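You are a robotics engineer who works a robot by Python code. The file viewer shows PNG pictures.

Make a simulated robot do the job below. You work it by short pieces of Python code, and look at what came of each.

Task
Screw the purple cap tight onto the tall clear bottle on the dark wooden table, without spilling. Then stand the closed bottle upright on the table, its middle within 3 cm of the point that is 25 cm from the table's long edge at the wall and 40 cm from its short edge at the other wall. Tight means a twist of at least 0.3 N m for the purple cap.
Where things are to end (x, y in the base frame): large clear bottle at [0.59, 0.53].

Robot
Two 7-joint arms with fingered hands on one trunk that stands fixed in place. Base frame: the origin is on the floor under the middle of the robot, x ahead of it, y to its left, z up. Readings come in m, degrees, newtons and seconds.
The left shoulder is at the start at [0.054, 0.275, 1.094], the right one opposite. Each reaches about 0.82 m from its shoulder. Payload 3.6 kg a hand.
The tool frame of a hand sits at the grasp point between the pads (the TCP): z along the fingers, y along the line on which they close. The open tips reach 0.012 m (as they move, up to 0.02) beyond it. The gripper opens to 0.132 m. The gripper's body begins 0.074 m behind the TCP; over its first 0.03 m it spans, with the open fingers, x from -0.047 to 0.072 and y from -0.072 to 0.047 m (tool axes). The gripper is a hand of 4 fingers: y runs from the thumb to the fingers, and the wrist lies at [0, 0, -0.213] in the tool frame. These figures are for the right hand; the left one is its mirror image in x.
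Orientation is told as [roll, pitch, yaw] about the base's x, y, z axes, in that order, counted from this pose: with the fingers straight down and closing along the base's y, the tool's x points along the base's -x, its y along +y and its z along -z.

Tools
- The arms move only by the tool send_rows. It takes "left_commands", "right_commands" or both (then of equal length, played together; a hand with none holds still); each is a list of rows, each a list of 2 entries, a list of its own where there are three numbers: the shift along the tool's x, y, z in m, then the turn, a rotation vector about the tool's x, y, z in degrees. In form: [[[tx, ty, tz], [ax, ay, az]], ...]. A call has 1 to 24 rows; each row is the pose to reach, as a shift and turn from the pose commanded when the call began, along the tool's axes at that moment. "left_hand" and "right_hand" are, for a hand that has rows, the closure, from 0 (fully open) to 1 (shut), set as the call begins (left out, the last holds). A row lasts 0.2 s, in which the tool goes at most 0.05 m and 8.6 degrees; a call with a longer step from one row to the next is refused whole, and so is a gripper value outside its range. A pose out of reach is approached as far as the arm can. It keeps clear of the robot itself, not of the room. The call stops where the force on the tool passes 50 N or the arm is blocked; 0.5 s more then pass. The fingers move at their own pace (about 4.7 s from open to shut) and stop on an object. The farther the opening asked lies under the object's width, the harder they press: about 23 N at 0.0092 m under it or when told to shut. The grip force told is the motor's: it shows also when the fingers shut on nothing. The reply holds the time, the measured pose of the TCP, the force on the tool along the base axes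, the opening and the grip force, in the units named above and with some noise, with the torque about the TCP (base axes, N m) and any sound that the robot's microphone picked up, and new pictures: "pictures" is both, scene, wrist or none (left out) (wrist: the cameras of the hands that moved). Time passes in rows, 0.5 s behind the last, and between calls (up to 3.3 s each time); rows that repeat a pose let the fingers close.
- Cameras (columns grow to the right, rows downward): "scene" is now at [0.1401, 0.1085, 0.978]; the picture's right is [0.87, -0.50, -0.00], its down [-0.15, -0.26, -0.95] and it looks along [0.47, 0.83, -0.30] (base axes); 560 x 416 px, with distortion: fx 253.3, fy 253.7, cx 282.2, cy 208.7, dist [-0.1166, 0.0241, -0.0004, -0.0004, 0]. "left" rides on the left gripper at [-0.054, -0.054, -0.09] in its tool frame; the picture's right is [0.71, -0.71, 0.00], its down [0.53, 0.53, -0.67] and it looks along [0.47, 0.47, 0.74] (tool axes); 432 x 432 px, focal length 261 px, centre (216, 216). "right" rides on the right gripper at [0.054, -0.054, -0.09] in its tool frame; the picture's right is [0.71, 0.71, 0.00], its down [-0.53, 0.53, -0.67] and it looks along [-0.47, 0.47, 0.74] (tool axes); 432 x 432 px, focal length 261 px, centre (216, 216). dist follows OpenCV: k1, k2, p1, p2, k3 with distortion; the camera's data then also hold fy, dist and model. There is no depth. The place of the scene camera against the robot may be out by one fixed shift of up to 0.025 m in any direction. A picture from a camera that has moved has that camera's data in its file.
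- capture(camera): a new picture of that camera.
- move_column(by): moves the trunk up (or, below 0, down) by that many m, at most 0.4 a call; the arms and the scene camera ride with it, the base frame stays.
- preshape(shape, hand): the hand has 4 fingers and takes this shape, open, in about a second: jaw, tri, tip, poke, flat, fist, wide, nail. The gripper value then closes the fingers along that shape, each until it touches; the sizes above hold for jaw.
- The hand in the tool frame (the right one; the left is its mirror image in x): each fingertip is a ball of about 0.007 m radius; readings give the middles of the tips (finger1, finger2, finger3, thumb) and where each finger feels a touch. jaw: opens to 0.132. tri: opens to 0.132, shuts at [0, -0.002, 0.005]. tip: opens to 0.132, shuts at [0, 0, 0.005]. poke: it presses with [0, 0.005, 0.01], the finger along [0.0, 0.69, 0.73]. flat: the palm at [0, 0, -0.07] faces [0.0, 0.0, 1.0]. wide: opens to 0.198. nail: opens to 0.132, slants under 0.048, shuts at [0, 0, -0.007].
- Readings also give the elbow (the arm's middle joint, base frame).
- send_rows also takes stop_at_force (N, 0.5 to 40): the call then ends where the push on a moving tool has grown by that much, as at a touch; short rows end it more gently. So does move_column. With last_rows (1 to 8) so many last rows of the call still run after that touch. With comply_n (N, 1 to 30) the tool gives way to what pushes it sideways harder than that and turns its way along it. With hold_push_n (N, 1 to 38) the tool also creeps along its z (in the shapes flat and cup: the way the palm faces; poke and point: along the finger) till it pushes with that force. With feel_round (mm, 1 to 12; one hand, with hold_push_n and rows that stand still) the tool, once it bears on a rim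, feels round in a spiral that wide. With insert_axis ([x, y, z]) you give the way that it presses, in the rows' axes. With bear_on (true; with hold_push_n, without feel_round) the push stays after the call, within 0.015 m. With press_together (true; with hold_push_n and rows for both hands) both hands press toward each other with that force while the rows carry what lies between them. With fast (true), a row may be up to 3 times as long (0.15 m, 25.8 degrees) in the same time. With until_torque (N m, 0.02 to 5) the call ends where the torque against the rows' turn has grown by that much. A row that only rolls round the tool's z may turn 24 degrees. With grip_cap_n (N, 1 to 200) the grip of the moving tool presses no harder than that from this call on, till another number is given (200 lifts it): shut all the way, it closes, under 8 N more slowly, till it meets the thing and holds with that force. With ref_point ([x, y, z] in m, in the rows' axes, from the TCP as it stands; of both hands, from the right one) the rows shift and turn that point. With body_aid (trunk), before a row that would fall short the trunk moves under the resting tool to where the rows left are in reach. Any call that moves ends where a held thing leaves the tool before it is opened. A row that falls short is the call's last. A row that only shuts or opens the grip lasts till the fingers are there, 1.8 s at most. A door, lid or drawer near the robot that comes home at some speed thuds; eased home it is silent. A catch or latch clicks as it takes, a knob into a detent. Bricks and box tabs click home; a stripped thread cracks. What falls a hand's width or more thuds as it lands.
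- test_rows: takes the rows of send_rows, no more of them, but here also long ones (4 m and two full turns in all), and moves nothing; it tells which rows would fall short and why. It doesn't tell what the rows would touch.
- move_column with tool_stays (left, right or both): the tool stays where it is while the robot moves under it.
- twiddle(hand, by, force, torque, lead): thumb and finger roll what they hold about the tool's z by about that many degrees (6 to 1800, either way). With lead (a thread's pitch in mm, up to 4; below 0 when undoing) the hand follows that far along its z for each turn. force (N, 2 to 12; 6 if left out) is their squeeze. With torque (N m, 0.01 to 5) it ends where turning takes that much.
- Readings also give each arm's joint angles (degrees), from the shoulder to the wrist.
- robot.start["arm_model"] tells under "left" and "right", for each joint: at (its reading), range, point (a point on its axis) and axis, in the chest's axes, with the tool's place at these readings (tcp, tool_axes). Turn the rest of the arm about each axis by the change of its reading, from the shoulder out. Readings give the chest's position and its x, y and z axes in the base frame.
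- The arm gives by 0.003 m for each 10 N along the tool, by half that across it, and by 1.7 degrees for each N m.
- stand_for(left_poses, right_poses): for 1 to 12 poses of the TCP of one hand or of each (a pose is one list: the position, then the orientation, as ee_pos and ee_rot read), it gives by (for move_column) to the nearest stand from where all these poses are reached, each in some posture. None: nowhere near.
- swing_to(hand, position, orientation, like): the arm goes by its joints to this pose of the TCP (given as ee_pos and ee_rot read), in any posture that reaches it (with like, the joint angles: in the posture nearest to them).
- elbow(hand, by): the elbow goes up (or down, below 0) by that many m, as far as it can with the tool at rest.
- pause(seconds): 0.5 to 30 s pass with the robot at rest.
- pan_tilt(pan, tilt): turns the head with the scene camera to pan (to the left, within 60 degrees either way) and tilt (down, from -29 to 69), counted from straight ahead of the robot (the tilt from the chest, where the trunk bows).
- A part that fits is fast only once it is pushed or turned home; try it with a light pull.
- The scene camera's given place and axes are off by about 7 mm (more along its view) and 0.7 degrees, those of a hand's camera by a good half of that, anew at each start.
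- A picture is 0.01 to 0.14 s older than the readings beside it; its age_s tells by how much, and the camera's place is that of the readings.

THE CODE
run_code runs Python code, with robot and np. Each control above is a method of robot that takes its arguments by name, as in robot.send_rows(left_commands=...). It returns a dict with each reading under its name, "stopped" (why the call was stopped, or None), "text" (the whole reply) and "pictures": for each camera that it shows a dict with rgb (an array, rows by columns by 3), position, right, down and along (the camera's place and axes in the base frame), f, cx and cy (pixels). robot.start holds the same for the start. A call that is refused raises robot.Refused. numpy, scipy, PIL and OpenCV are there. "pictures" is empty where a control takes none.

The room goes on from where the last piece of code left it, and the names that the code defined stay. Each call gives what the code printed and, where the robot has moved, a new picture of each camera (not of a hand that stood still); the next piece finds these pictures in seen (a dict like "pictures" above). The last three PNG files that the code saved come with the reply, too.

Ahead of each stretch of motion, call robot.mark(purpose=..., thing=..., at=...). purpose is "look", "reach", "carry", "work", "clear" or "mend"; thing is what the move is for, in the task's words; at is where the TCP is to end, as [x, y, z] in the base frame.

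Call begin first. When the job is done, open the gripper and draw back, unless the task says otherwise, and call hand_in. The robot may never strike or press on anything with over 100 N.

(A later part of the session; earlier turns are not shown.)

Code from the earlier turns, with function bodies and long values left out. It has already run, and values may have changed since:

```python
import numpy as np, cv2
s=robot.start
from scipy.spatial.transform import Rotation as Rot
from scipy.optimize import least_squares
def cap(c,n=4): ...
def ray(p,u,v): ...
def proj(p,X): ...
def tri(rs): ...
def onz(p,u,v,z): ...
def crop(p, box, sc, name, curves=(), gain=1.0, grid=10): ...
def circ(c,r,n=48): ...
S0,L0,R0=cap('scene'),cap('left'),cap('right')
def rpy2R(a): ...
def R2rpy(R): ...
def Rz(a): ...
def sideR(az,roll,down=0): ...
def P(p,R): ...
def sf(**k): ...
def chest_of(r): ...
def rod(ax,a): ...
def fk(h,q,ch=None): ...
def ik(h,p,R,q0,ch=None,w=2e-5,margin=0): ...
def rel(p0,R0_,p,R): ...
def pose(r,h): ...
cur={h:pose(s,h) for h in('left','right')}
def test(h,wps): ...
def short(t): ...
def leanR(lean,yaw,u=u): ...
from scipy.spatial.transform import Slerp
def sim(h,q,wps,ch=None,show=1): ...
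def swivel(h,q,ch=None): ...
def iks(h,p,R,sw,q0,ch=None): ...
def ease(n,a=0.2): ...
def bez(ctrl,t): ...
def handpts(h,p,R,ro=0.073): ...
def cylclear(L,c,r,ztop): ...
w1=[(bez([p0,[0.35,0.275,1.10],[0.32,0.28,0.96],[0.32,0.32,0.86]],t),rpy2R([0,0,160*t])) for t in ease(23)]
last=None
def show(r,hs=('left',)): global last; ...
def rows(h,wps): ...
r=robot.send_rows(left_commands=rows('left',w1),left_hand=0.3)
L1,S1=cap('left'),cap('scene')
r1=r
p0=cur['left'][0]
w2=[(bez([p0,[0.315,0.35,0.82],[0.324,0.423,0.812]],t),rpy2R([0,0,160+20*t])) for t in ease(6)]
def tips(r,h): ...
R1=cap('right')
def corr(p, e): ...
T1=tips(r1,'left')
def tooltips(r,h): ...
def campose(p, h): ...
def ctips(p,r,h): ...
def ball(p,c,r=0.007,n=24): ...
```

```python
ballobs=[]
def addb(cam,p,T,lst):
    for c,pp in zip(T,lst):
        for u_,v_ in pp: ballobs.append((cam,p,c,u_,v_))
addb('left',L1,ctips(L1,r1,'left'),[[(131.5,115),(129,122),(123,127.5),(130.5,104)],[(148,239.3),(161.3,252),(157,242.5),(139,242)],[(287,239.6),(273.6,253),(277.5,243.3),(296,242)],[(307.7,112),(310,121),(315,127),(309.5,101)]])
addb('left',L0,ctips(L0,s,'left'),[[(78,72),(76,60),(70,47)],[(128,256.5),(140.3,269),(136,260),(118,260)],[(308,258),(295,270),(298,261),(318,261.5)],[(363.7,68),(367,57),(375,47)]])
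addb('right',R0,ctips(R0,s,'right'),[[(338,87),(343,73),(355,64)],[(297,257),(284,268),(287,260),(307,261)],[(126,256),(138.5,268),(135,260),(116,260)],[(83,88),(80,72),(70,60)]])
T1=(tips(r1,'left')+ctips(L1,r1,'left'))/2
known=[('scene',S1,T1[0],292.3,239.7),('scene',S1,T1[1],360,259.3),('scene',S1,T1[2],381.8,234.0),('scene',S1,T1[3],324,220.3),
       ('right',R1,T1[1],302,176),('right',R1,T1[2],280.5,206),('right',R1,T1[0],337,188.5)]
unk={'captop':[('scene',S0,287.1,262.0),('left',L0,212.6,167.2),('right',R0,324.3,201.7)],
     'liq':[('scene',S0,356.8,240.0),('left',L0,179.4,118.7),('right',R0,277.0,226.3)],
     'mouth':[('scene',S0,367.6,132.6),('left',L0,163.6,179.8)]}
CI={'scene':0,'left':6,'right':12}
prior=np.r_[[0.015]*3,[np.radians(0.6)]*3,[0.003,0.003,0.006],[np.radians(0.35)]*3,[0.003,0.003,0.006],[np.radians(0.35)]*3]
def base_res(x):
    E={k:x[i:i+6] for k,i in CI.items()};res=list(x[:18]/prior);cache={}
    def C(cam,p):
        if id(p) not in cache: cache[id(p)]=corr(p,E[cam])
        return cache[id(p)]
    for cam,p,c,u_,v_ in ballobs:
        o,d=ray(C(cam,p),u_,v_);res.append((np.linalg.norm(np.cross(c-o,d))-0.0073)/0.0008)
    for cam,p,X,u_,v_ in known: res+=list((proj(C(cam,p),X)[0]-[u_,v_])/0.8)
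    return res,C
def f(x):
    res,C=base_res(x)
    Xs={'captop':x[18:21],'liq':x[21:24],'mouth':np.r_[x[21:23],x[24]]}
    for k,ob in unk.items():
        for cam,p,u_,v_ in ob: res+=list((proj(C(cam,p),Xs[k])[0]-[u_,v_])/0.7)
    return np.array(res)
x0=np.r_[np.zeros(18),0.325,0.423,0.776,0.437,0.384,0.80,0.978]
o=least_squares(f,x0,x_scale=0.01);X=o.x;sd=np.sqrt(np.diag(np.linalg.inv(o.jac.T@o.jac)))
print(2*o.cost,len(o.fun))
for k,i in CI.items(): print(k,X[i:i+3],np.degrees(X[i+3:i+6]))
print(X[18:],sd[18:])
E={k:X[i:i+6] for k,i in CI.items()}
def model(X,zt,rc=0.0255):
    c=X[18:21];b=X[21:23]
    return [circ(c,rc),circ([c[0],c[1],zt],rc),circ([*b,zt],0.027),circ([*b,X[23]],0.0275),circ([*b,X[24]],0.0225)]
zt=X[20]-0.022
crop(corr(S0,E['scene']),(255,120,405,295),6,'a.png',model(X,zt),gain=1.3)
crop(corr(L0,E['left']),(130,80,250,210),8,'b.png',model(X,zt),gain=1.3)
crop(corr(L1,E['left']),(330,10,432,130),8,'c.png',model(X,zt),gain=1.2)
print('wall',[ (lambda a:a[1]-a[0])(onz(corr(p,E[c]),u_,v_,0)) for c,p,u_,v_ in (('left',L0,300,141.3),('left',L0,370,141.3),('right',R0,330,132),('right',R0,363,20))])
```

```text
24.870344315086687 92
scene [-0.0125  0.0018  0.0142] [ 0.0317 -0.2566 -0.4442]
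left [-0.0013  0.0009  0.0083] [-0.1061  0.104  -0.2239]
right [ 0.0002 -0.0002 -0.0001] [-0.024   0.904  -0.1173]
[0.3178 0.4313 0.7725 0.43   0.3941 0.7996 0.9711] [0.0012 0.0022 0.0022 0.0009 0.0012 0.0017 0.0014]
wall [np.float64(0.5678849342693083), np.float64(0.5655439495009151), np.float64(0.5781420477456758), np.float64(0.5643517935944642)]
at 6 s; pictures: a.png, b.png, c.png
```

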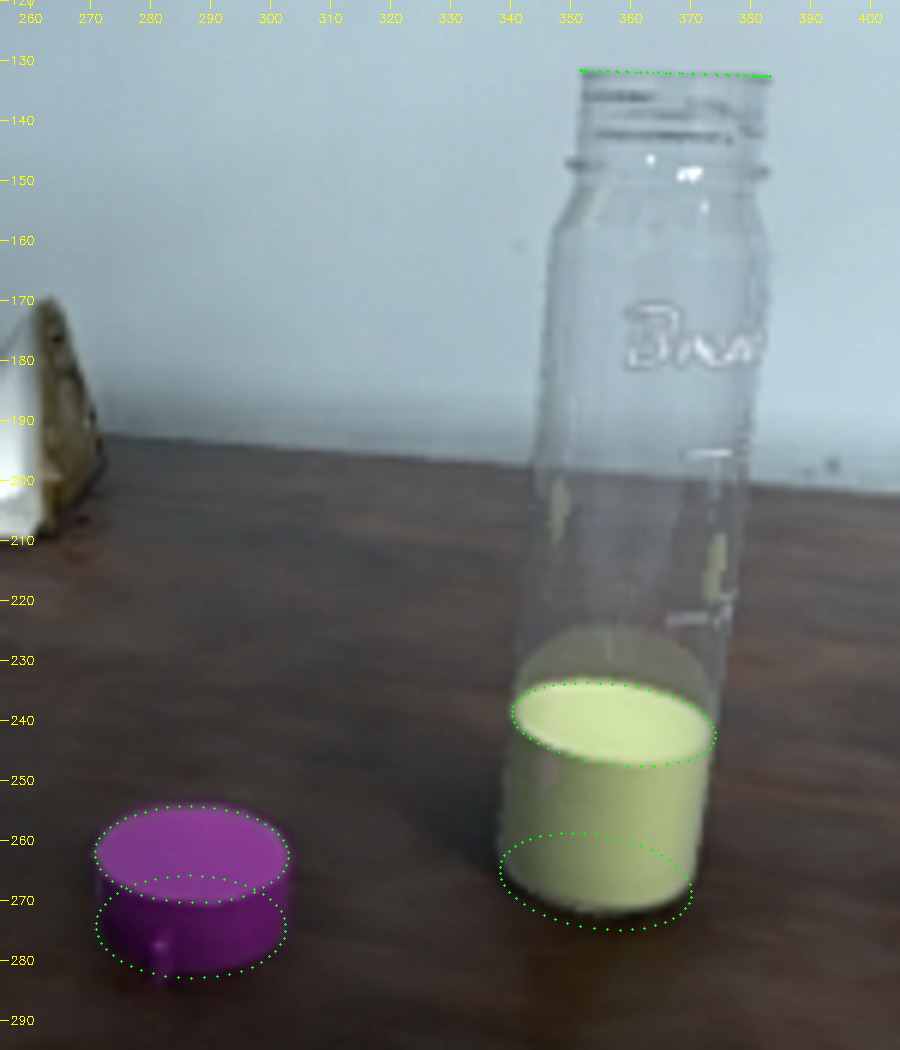

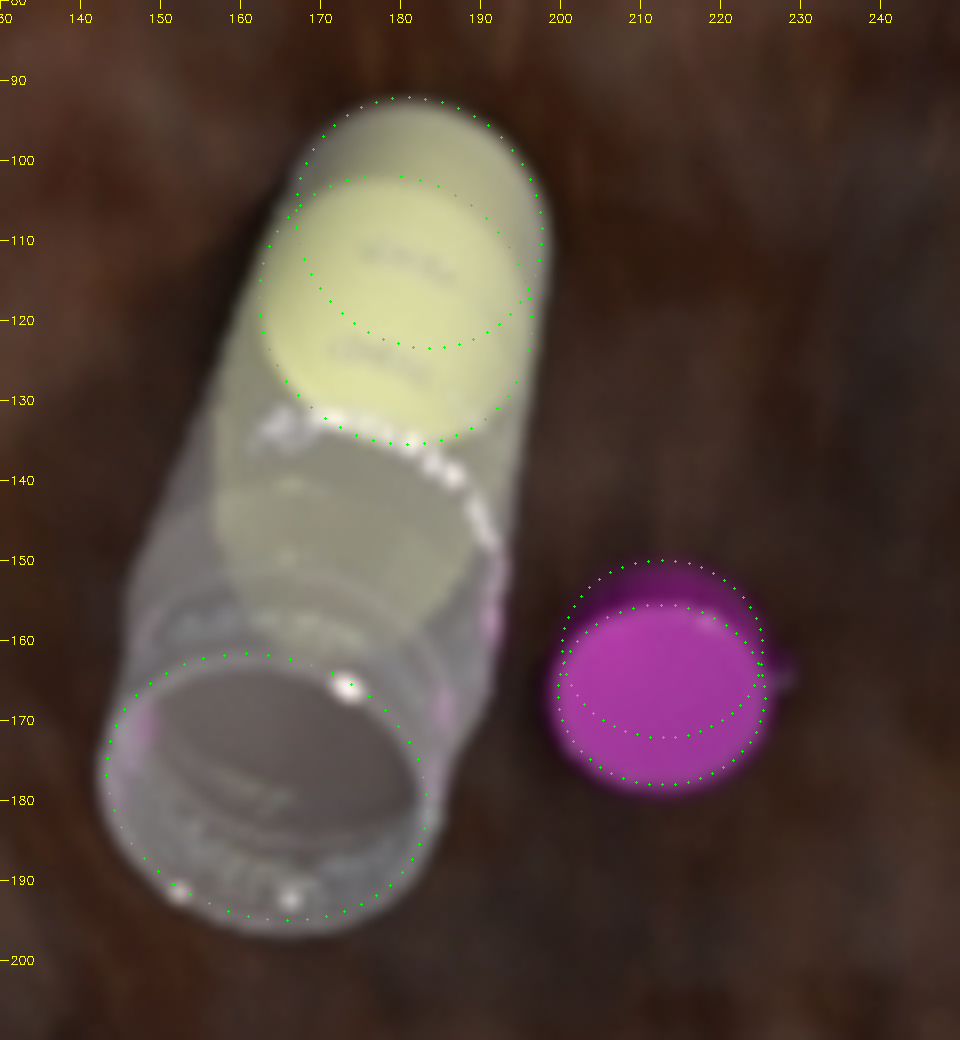

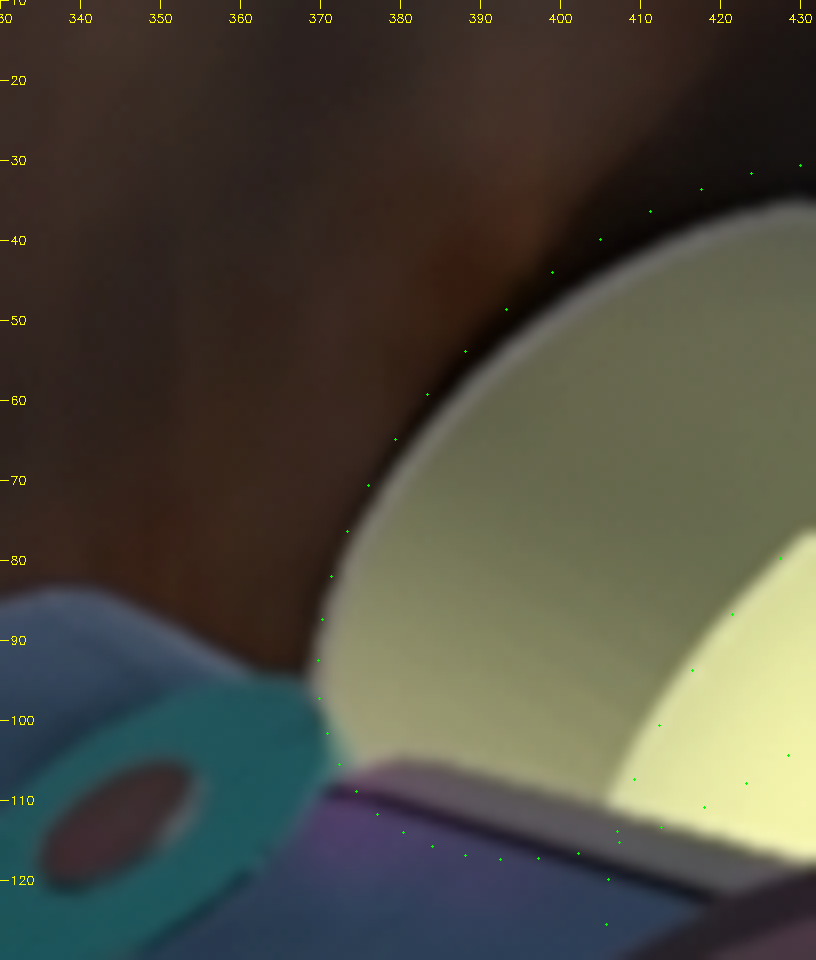

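```python
B=np.array([0.430,0.394,0]);Cc=np.array([0.3178,0.4313,0])
robot.mark(purpose='reach',thing='purple cap',at=[0.318,0.431,0.768])
r=robot.elbow(hand='left',by=0.06);show(r)
p0=cur['left'][0]
w2=[(bez([p0,[0.31,0.35,0.81],Cc+[0,0,0.802]],t),rpy2R([0,0,160+20*t])) for t in ease(7)]
print([round(cylclear(handpts('left',p,R,0.06),B,0.03,0.975),3) for p,R in w2])
qs=sim('left',last['left_joint angles'],w2,show=3)
e=fk('left',qs[-1])[2][3]
t=test('left',w2);print(t)
if e[1]-e[0]<0.45 and t.startswith('every'):
    r=robot.send_rows(left_commands=rows('left',w2),left_hand=0.4);show(r)
    L2,S2=cap('left'),cap('scene');r2=r
    crop(corr(L2,E['left']),(60,20,380,300),4,'a.png',model(X,0.752),grid=20)
```

```text
t 7.0 stopped None chest [0.014, 0.0006, 1.0695]
  left ee_pos [0.3199, 0.3193, 0.863]
  left ee_rot [0.0, -0.3, 159.7]
  left contact_force [-0.5, 0.0, 0.6]
  left moment [-0.02, -0.02, 0.03]
  left opening 0.0902
  left grasp_force 0.1
  left fingertips [[-0.0524, 0.0002, 0.0051], [0.0002, 0.0532, 0.0045], [0.0527, -0.0003, 0.005], [-0.0008, -0.0528, 0.0044]]
  left joint angles [123.6, 85.1, -132.1, 137.5, -84.7, 57.2, 133.3]
  left elbow [0.1847, 0.5221, 1.2316]
  elbow y-x 0.337 swivel 57
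[np.float64(0.051), np.float64(0.047), np.float64(0.035), np.float64(0.022), np.float64(0.014), np.float64(0.016), np.float64(0.022)]
0 [0.318 0.325 0.854] [ 122.   85. -133.  137.  -87.   56.  135.] 0.0 elbow [0.186 0.527 1.227] y-x 0.341
3 [0.314 0.372 0.817] [ 117.   91. -138.  134.  -93.   53.  138.] 0.0 elbow [0.164 0.547 1.205] y-x 0.383
6 [0.318 0.431 0.802] [ 115.   98. -141.  128.  -92.   53.  132.] 0.0 elbow [0.129 0.564 1.19 ] y-x 0.435
every row is in reach
left fingertips at the last pose, as now bent (base frame): [[0.264, 0.431, 0.796], [0.317, 0.378, 0.796], [0.37, 0.432, 0.796], [0.316, 0.484, 0.796]]
t 8.7 stopped None chest [0.0139, 0.0009, 1.0696]
  left ee_pos [0.316, 0.4324, 0.8007]
  left ee_rot [0.2, -0.1, -179.9]
  left contact_force [0.6, 0.3, 0.3]
  left moment [0.02, 0.0, 0.01]
  left opening 0.0789
  left grasp_force 0.0
  left fingertips [[-0.0473, 0.0002, 0.005], [0.0008, 0.0472, 0.0052], [0.0476, 0.0, 0.005], [0.0005, -0.047, 0.0057]]
  left joint angles [100.3, 101.4, -123.1, 128.4, -92.8, 56.9, 132.0]
  left elbow [0.118, 0.5722, 1.174]
  elbow y-x 0.454 swivel 60
  * left joints allow a turn about the tool's z of [300.0, -40.0]
at 9 s; pictures: scene, left, a.png
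```

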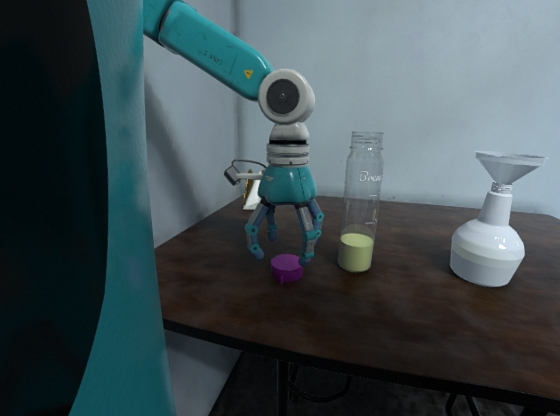

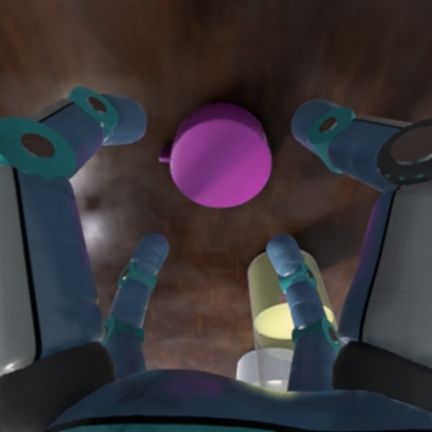

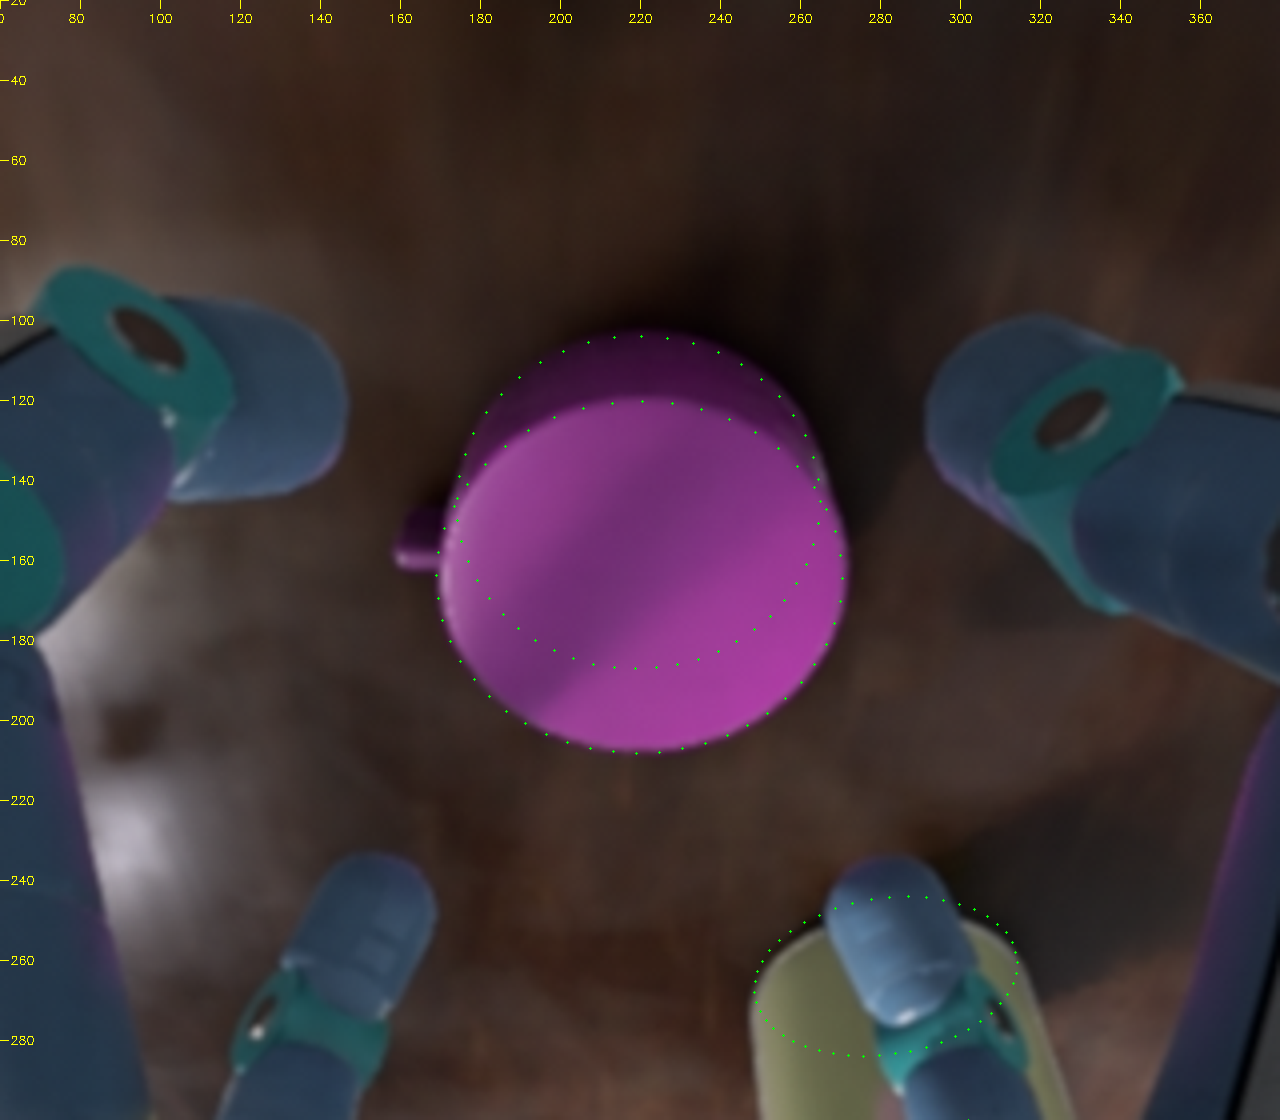

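```python
print(campose(L2,'left')[0])
cur['left']=((cur['left'][0]+campose(L2,'left')[0])/2,cur['left'][1])
p0=cur['left'][0];g=np.array([0.3179,0.4316,0.768])
w=[(p0+(g-p0)*t,rpy2R([0,0,180])) for t in (0.35,0.7,0.92,1)]
r=robot.send_rows(left_commands=rows('left',w),left_hand=0.48);show(r)
if r['stopped'] is None and np.linalg.norm(r['left_contact_force'])<3:
    r=robot.send_rows(left_commands=[[[0,0,0],[0,0,0]]],left_hand=1.0);show(r)
L3,S3=cap('left'),cap('scene');r3=r
crop(corr(L3,E['left']),(60,20,380,300),3,'a.png',model(X,0.752),grid=20)
crop(corr(S3,E['scene']),(235,200,345,300),8,'b.png',model(X,0.752),gain=1.5)
```

```text
[0.3164 0.4319 0.802 ]
t 9.8 stopped None chest [0.0139, 0.0009, 1.0696]
  left ee_pos [0.319, 0.4311, 0.7682]
  left ee_rot [0.1, -0.1, 180.0]
  left contact_force [0.0, -1.1, -1.1]
  left moment [0.02, 0.02, -0.01]
  left opening 0.0681
  left grasp_force 0.0
  left fingertips [[-0.0403, -0.0002, 0.0049], [-0.0003, 0.0403, 0.0053], [0.0405, 0.0005, 0.0046], [0.0, -0.0398, 0.0049]]
  left joint angles [95.2, 96.8, -124.1, 126.2, -96.7, 51.2, 134.9]
  left elbow [0.1371, 0.5683, 1.1646]
  elbow y-x 0.431 swivel 55
  * left joints allow a turn about the tool's z of [300.0, -30.0]
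t 11.4 stopped None chest [0.0139, 0.0009, 1.0696]
  left ee_pos [0.3188, 0.4316, 0.7679]
  left ee_rot [0.1, -0.2, -180.1]
  left contact_force [-0.2, 0.1, -0.7]
  left moment [-0.02, -0.04, 0.0]
  left opening 0.046
  left grasp_force 23.2
  left fingertips [[-0.0306, 0.0008, 0.0053], [-0.0002, 0.0312, 0.0059], [0.0282, 0.0004, 0.0036], [0.0002, -0.0274, 0.0052]]
  left joint angles [95.2, 96.8, -124.1, 126.1, -96.8, 51.1, 134.9]
  left elbow [0.1371, 0.5683, 1.1646]
  elbow y-x 0.431 swivel 55
  * left_mean force [-0.04, -0.03, 0.14]
  * left_touch [[-0.0258, -0.0003, 0.0045], [-0.0004, 0.0275, 0.0049], [0.0259, 0.0003, 0.0038], [0.0004, -0.0243, 0.0054]]
  * right_mean force [-0.18, -0.23, 0.15]
  * left joints allow a turn about the tool's z of [300.0, -30.0]
at 11 s; pictures: scene, left, a.png, b.png
```

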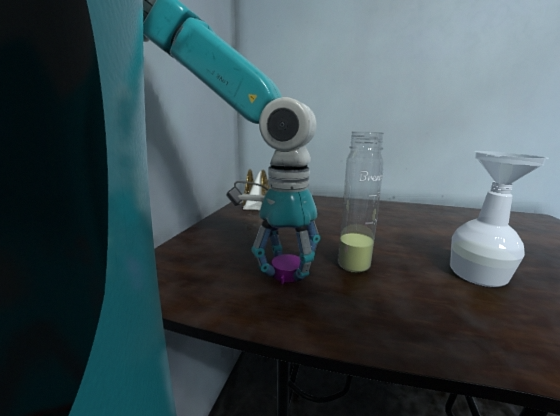

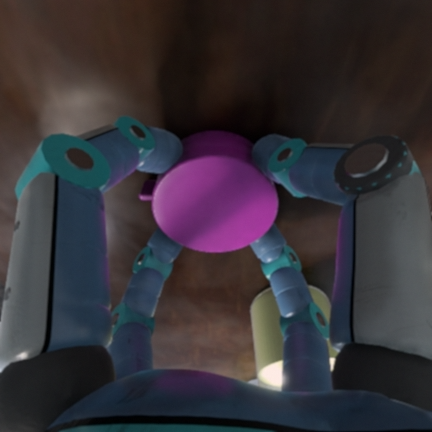

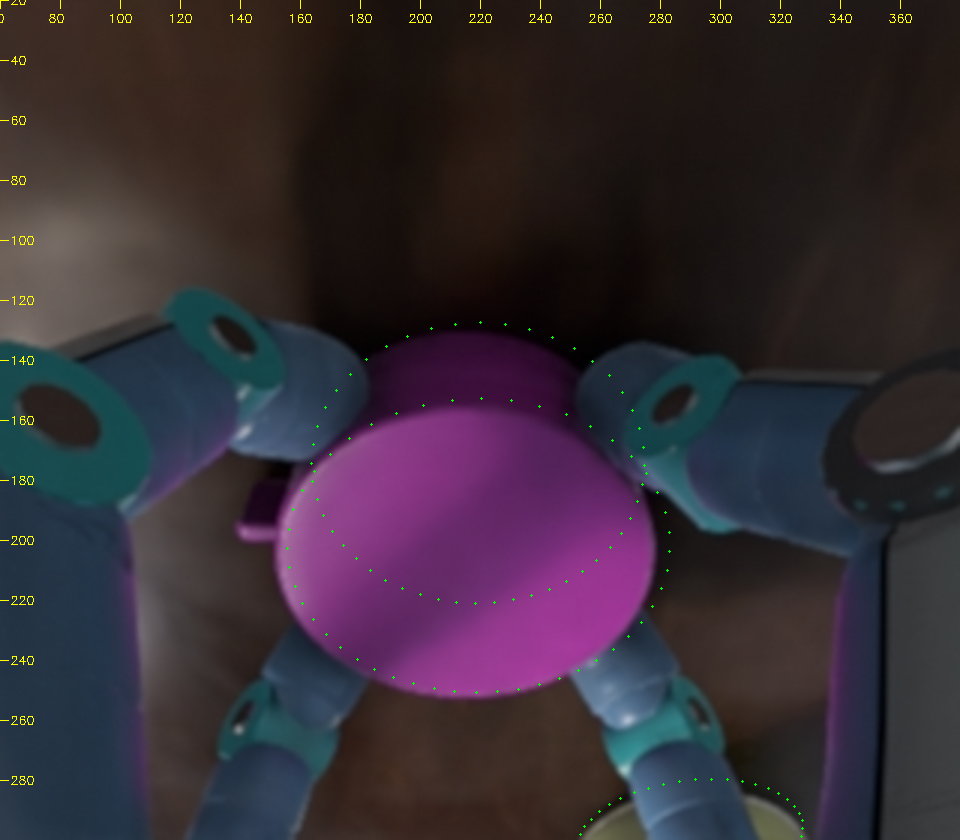

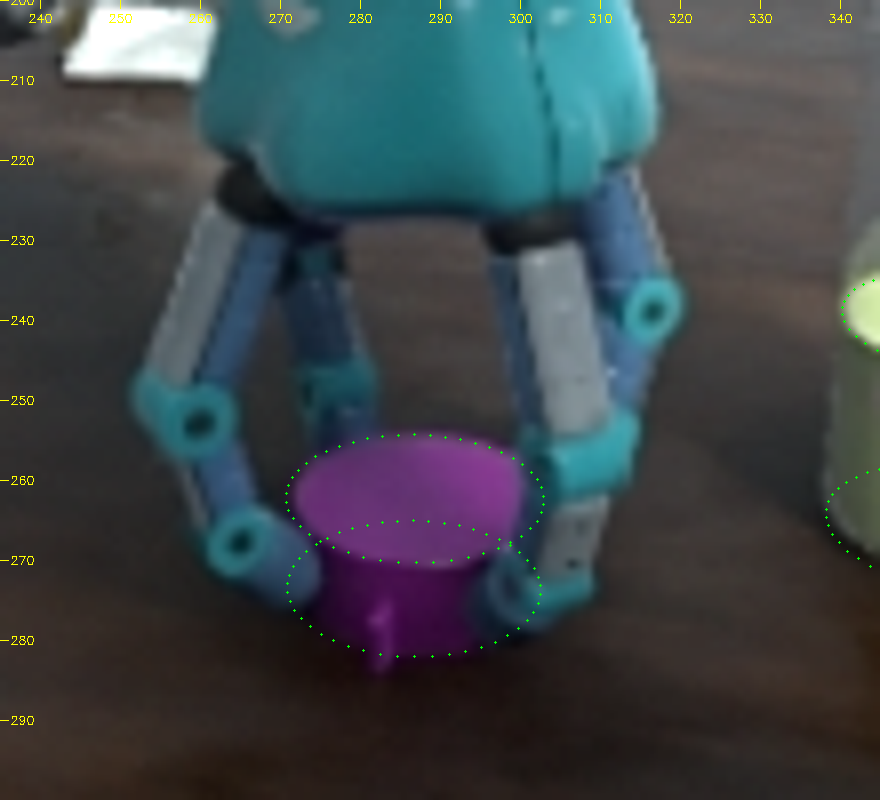

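```python
p0=cur['left'][0]
n=17
ts=ease(n)
wl=[(bez([p0,[0.319,0.425,0.815],[0.285,0.29,0.80],[0.32,0.27,0.99],[0.37,0.34,1.07],B+[0,0,1.008]],t),rpy2R([0,0,180+28*t])) for t in ts]
H=np.array([0.415,0.305,0]);RR=sideR(75,45);zr=0.875
pr,Rr=cur['right'];sl=Slerp([0,1],Rot.from_matrix([Rr,RR]))
Wt=H+[0,0,zr]-0.07*RR[:,2]
wr=[(bez([pr,[0.34,0.11,0.96],Wt-0.06*RR[:,2],Wt],t),sl(min(1,t*1.05)).as_matrix()) for t in ts]
Wb=tri([ray(corr(S0,E['scene']),511,155.5),ray(corr(R0,E['right']),182.5,284)])[0];print('white',Wb)
def steps(h,w):
    w=[cur[h]]+list(w);return max(np.linalg.norm(a[0]-b[0]) for a,b in zip(w,w[1:])),max(np.degrees(Rot.from_matrix(a[1].T@b[1]).magnitude()) for a,b in zip(w,w[1:]))
print(steps('left',wl),steps('right',wr))
print('L-bottle',np.array([cylclear(handpts('left',p,R,0.035),B,0.03,0.975) for p,R in wl]).round(3))
print('R-white',np.array([cylclear(handpts('right',p,R),Wb,0.06,0.96) for p,R in wr]).round(3))
print('R-table',np.array([min(x[2]-rr for x,rr in handpts('right',p,R))-0.752 for p,R in wr]).round(3))
print('L-R',np.array([min(np.linalg.norm(x-y)-a-b for x,a in handpts('left',*l,0.035) for y,b in handpts('right',*r_)) for l,r_ in zip(wl,wr)]).round(3))
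_=sim('left',last['left_joint angles'],wl,show=2);_=sim('right',last['right_joint angles'],wr,show=4)
print(robot.test_rows(left_commands=rows('left',wl),right_commands=rows('right',wr))['text'])
```

```text
white [0.5934 0.2576 0.9471]
(np.float64(0.03148413265128124), np.float64(1.9329949238578972)) (np.float64(0.03786684221278653), np.float64(6.8100550839892975))
L-bottle [0.025 0.024 0.022 0.021 0.024 0.03  0.037 0.04  0.04  0.036 0.041 0.032 0.032 0.037 0.033 0.026 0.019]
R-white [0.3   0.28  0.253 0.224 0.198 0.175 0.156 0.14  0.127 0.116 0.107 0.099 0.092 0.087 0.084 0.081 0.079]
R-table [0.371 0.344 0.31  0.27  0.234 0.201 0.172 0.146 0.123 0.104 0.089 0.074 0.054 0.036 0.025 0.022 0.022]
L-R [0.288 0.264 0.23  0.188 0.149 0.12  0.096 0.072 0.041 0.038 0.055 0.076 0.101 0.121 0.131 0.134 0.135]
0 [0.319 0.43  0.773] [  96.   97. -124.  127.  -96.   52.  136.] 0.0 elbow [0.139 0.569 1.166] y-x 0.43
2 [0.316 0.413 0.791] [  98.   98. -122.  130.  -96.   55.  141.] 0.0 elbow [0.137 0.568 1.171] y-x 0.431
4 [0.311 0.374 0.821] [ 103.   96. -120.  136.  -94.   60.  153.] 0.0 elbow [0.147 0.562 1.18 ] y-x 0.416
6 [0.312 0.337 0.867] [ 110.   93. -115.  139.  -86.   66.  162.] 0.0 elbow [0.158 0.553 1.196] y-x 0.394
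8 [0.324 0.317 0.924] [ 117.   92. -110.  136.  -75.   73.  165.] 0.0 elbow [0.161 0.543 1.216] y-x 0.382
10 [0.346 0.32  0.982] [ 123.   91. -106.  129.  -66.   81.  163.] 0.0 elbow [0.159 0.538 1.23 ] y-x 0.379
12 [0.377 0.344 1.02 ] [ 125.   91. -105.  118.  -63.   87.  159.] 0.0 elbow [0.16  0.534 1.236] y-x 0.375
14 [0.411 0.376 1.022] [ 123.   89. -106.  109.  -64.   88.  154.] 0.0 elbow [0.167 0.532 1.234] y-x 0.365
16 [0.43  0.394 1.008] [ 120.   88. -108.  104.  -66.   86.  152.] 0.0 elbow [0.175 0.531 1.229] y-x 0.356
0 [0.293 0.039 1.139] [ 115.   20.  -46.   91.  112. -113.   15.] 0.0 elbow [ 0.335 -0.223  1.223] y-x -0.558
4 [0.326 0.091 1.025] [ 99.  21. -53. 110.  84. -90.  13.] 0.0 elbow [ 0.364 -0.252  1.131] y-x -0.617
8 [0.36  0.149 0.933] [ 79.  20. -65. 116.  46. -64.   9.] 0.0 elbow [ 0.359 -0.28   1.014] y-x -0.639
12 [0.385 0.203 0.884] [ 59.  14. -69. 103.  13. -31.   2.] 0.0 elbow [ 0.311 -0.282  0.903] y-x -0.592
16 [0.397 0.237 0.875] [ 51.   6. -66.  88.   2.  -9.  -3.] 0.0 elbow [ 0.276 -0.25   0.862] y-x -0.526
every row is in reach
left fingertips at the last pose, as now bent (base frame): [[0.402, 0.379, 1.003], [0.443, 0.366, 1.003], [0.454, 0.407, 1.005], [0.415, 0.418, 1.003]]
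right fingertips at the last pose, as now bent (base frame): [[0.348, 0.256, 0.825], [0.348, 0.256, 0.927], [0.446, 0.229, 0.927], [0.447, 0.229, 0.825]]
at 11 s; pictures: scene
```

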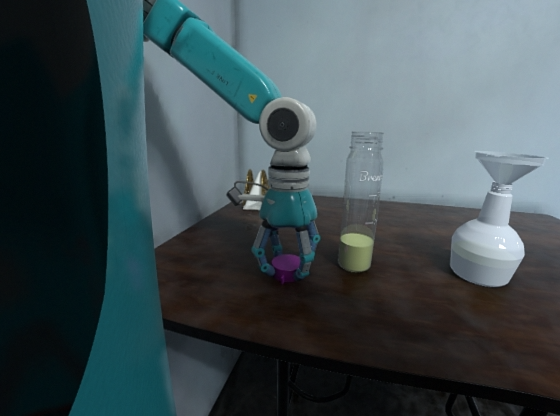

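```python
ts=ease(19)
wl=[(bez([p0,[0.319,0.425,0.815],[0.285,0.29,0.80],[0.32,0.27,0.99],[0.37,0.34,1.07],B+[0.0003,0.002,1.005]],t),rpy2R([0,0,180+35*t*t])) for t in ts]
wr=[(bez([pr,[0.34,0.11,0.98],Wt-0.06*RR[:,2],Wt],t**1.35),sl(t).as_matrix()) for t in ts]
print(steps('left',wl),steps('right',wr))
print('L-R',np.array([min(np.linalg.norm(x-y)-a-b for x,a in handpts('left',*l,0.035) for y,b in handpts('right',*r_)) for l,r_ in zip(wl,wr)]).round(3))
t=robot.test_rows(left_commands=rows('left',wl),right_commands=rows('right',wr))['text'];print(t[:60])
assert t.startswith('every')
robot.mark(purpose='carry',thing='purple cap',at=[0.430,0.396,0.985])
r=robot.send_rows(left_commands=rows('left',wl),right_commands=rows('right',wr));show(r,('left','right'))
L4,S4,R4=cap('left'),cap('scene'),cap('right');r4=r
def capmodel(r):
    p,R=pose(r,'left');t=np.array(r['left_fingertips']);off=np.array([(t[0,0]+t[2,0])/2,(t[1,1]+t[3,1])/2])
    return [p+circ([*off,z],0.0255)@R.T for z in (-0.0045,0.016)]
M=model(X,0.752)[2:]+capmodel(r)
crop(corr(L4,E['left']),(120,70,320,270),5,'a.png',M,grid=20,gain=1.3)
crop(corr(S4,E['scene']),(325,80,415,170),10,'b.png',M,gain=1.2)
print(proj(corr(R4,E['right']),[*B[:2],0.971]))
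crop(corr(R4,E['right']),(160,200,270,330),8,'c.png',M,gain=1.0)
```

```text
(np.float64(0.028176477963592125), np.float64(3.5438630317032755)) (np.float64(0.028244992640470642), np.float64(5.814386121080453))
L-R [0.298 0.286 0.266 0.235 0.199 0.163 0.132 0.111 0.094 0.076 0.05  0.053 0.071 0.09  0.112 0.124 0.129 0.132 0.133]
every row is in reach
left fingertips at the last pose, as n
t 15.7 stopped None chest [0.0141, 0.0009, 1.07]
  left ee_pos [0.4276, 0.3953, 1.0066]
  left ee_rot [0.0, 0.7, -144.6]
  left contact_force [0.5, 0.6, 0.1]
  left moment [-0.03, 0.01, 0.01]
  left opening 0.0461
  left grasp_force 22.6
  left fingertips [[-0.0306, 0.0008, 0.0053], [-0.0002, 0.0312, 0.0059], [0.0282, 0.0004, 0.0036], [-0.0003, -0.0269, 0.0046]]
  left joint angles [118.3, 89.5, -105.1, 105.5, -67.0, 86.3, 159.6]
  left elbow [0.172, 0.5332, 1.2222]
  elbow y-x 0.361 swivel 73
  right ee_pos [0.3972, 0.2385, 0.8743]
  right ee_rot [90.3, -45.0, -15.0]
  right contact_force [0.6, -0.9, -0.2]
  right moment [-0.03, 0.01, 0.04]
  right opening 0.1321
  right grasp_force 0.1
  right fingertips [[0.0722, 0.0003, 0.0047], [-0.0001, 0.0715, 0.0047], [-0.0714, -0.0004, 0.0048], [-0.0006, -0.0729, 0.0051]]
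  right joint angles [51.6, 6.1, -66.8, 87.9, -4.4, -8.8, 5.0]
  right elbow [0.2775, -0.2484, 0.8663]
  * left_touch [[-0.0257, -0.0004, 0.0055], [0.0001, 0.0274, 0.0053], [0.0244, 0.0008, 0.0041], [-0.0003, -0.0237, 0.0048]]
  * left joints allow a turn about the tool's z of [330.0, -10.0]
  * right joints allow a turn about the tool's z of [140.0, -260.0]
[[218.7574 183.7592]]
at 16 s; pictures: scene, right, left, a.png, b.png, c.png
```

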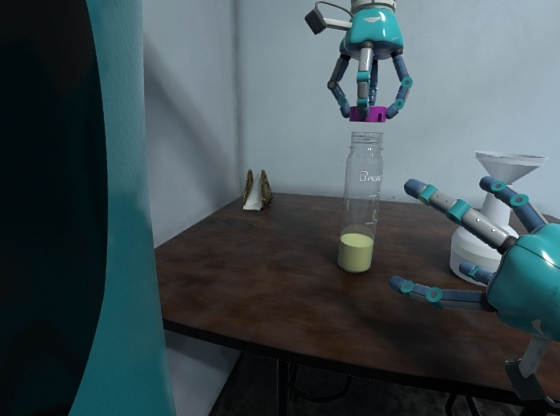

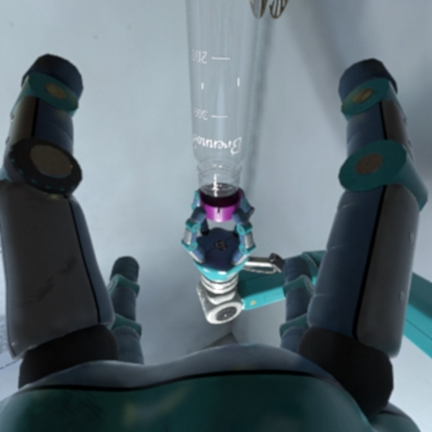

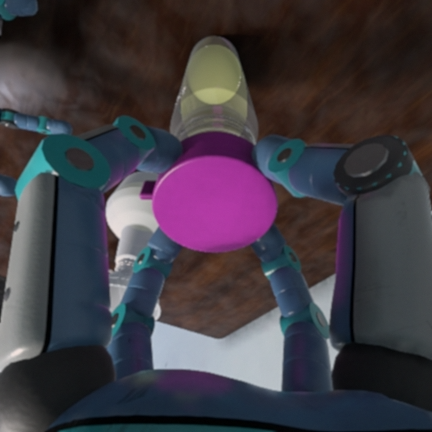

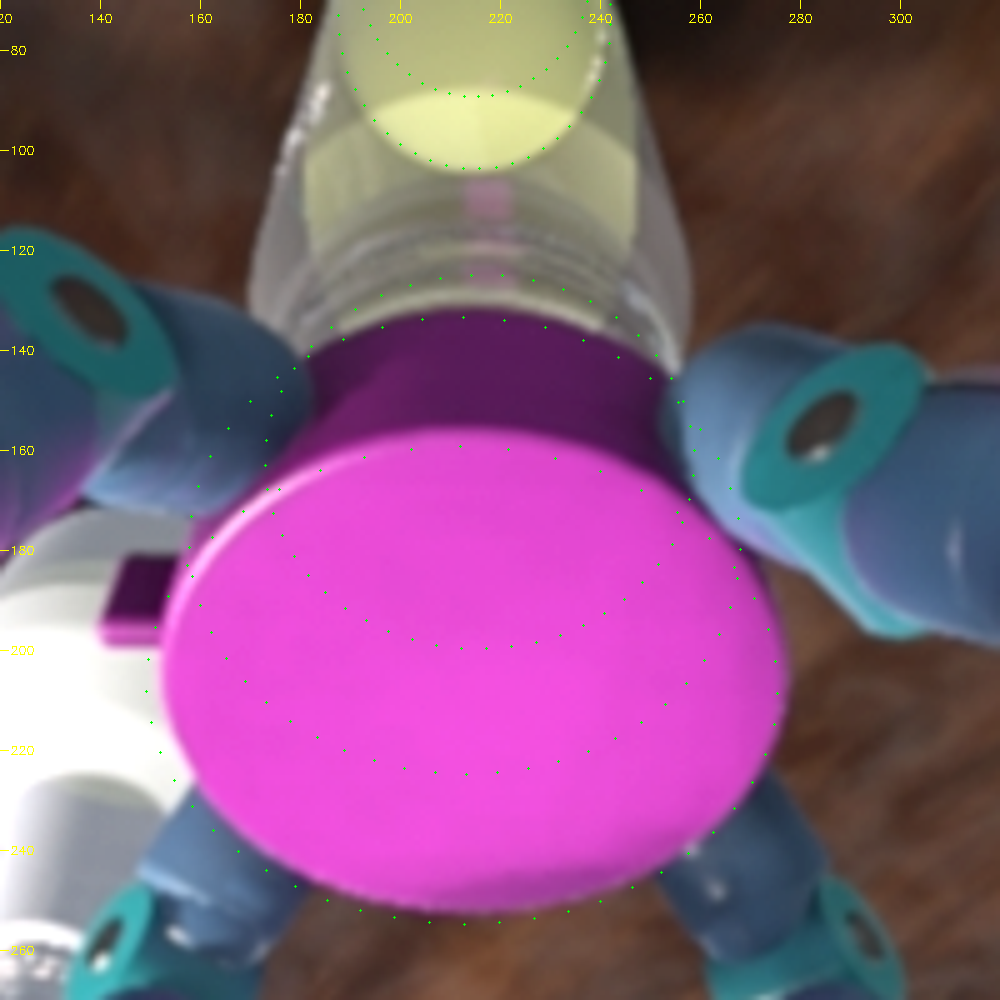

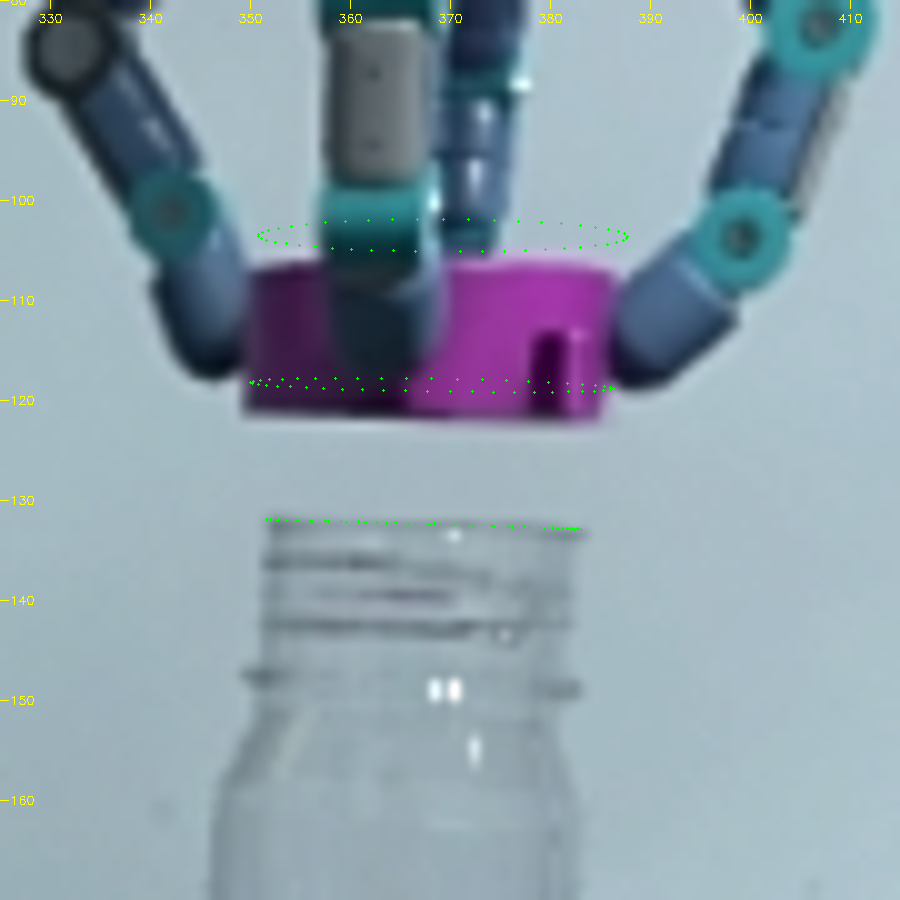

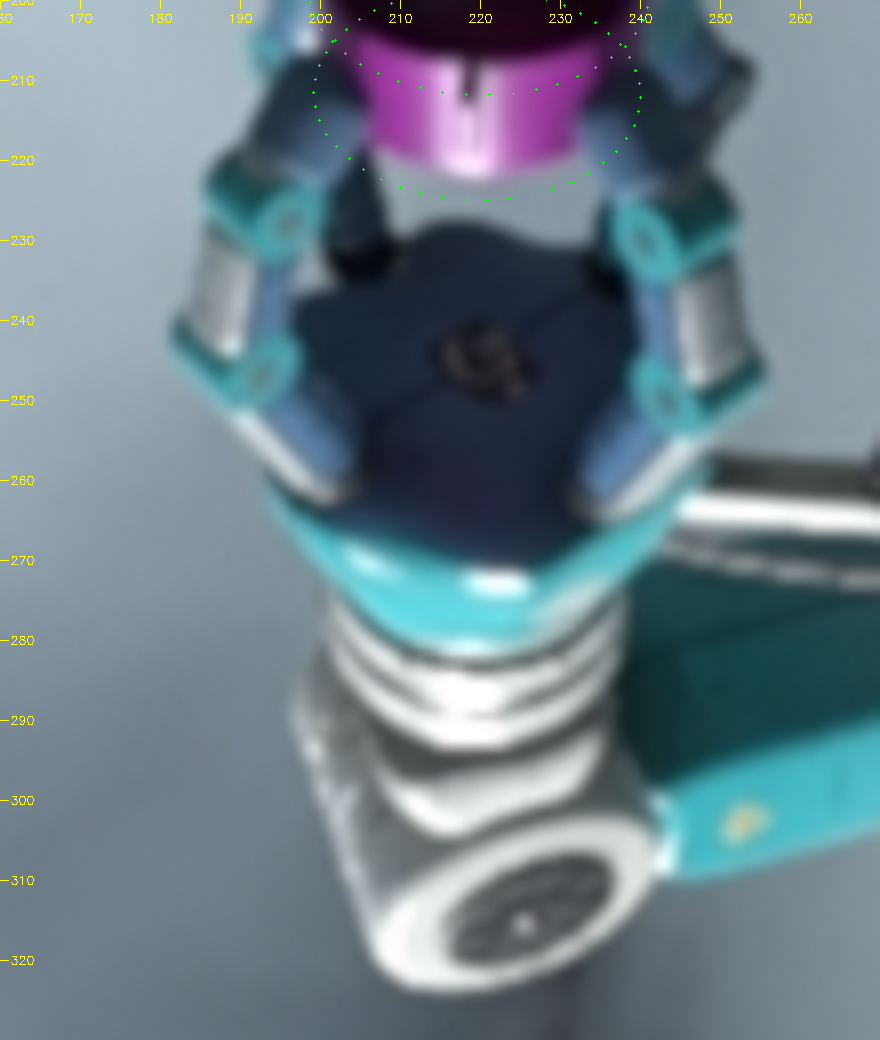

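```python
tp,tR=campose(L4,'left');print(tp,R2rpy(tR))
def purple(im):
    a=im.astype(float);return (np.minimum(a[...,0],a[...,2])-a[...,1])/(a.sum(2)+20)
# cap's top circle in the left camera -> tool frame
Lc=corr(L4,E['left'])
top=[(152.2,204),(277.8,204),(215,252.5),(214,155.5),(170,237),(260,237.5),(190,248.8),(240,248.8),(180,163.2),(250,164.5)]
def fr(x):
    res=[]
    for u_,v_ in top:
        o,d=ray(Lc,u_,v_);o=tR.T@(o-tp);d=tR.T@d;q=o+d*(x[2]-o[2])/d[2];res.append(np.hypot(*(q[:2]-x[:2]))-0.0254)
    return res
o=least_squares(fr,[0,0,-0.004]);print(o.x,o.fun*1000);coff=o.x
capc=tp+tR@(coff+[0,0,0.0205]);print('cap bottom centre',capc)
M=[circ([*B[:2],0.971],0.0225),circ([*B[:2],0.9495],0.0252),circ([*B[:2],0.925],0.0283)]+[tp+circ(coff+[0,0,z],0.0254)@tR.T for z in (0,0.0205)]
crop(Lc,(150,80,280,170),9,'a.png',M,gain=1.3)
crop(corr(R4,E['right']),(180,135,260,230),10,'b.png',M)
crop(corr(R4,E['right']),(180,135,260,230),10,'c.png',gain=1.2)
```

```text
[0.427  0.3956 1.0063] [   0.0047    0.6037 -144.7024]
[-0.001   0.0012 -0.0044] [-0.175  -0.1131  0.122   0.1628 -0.4016 -0.2396  0.2931  0.2312  0.2194 -0.1189]
cap bottom centre [0.427  0.3942 0.9902]
at 16 s; pictures: a.png, b.png, c.png
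```

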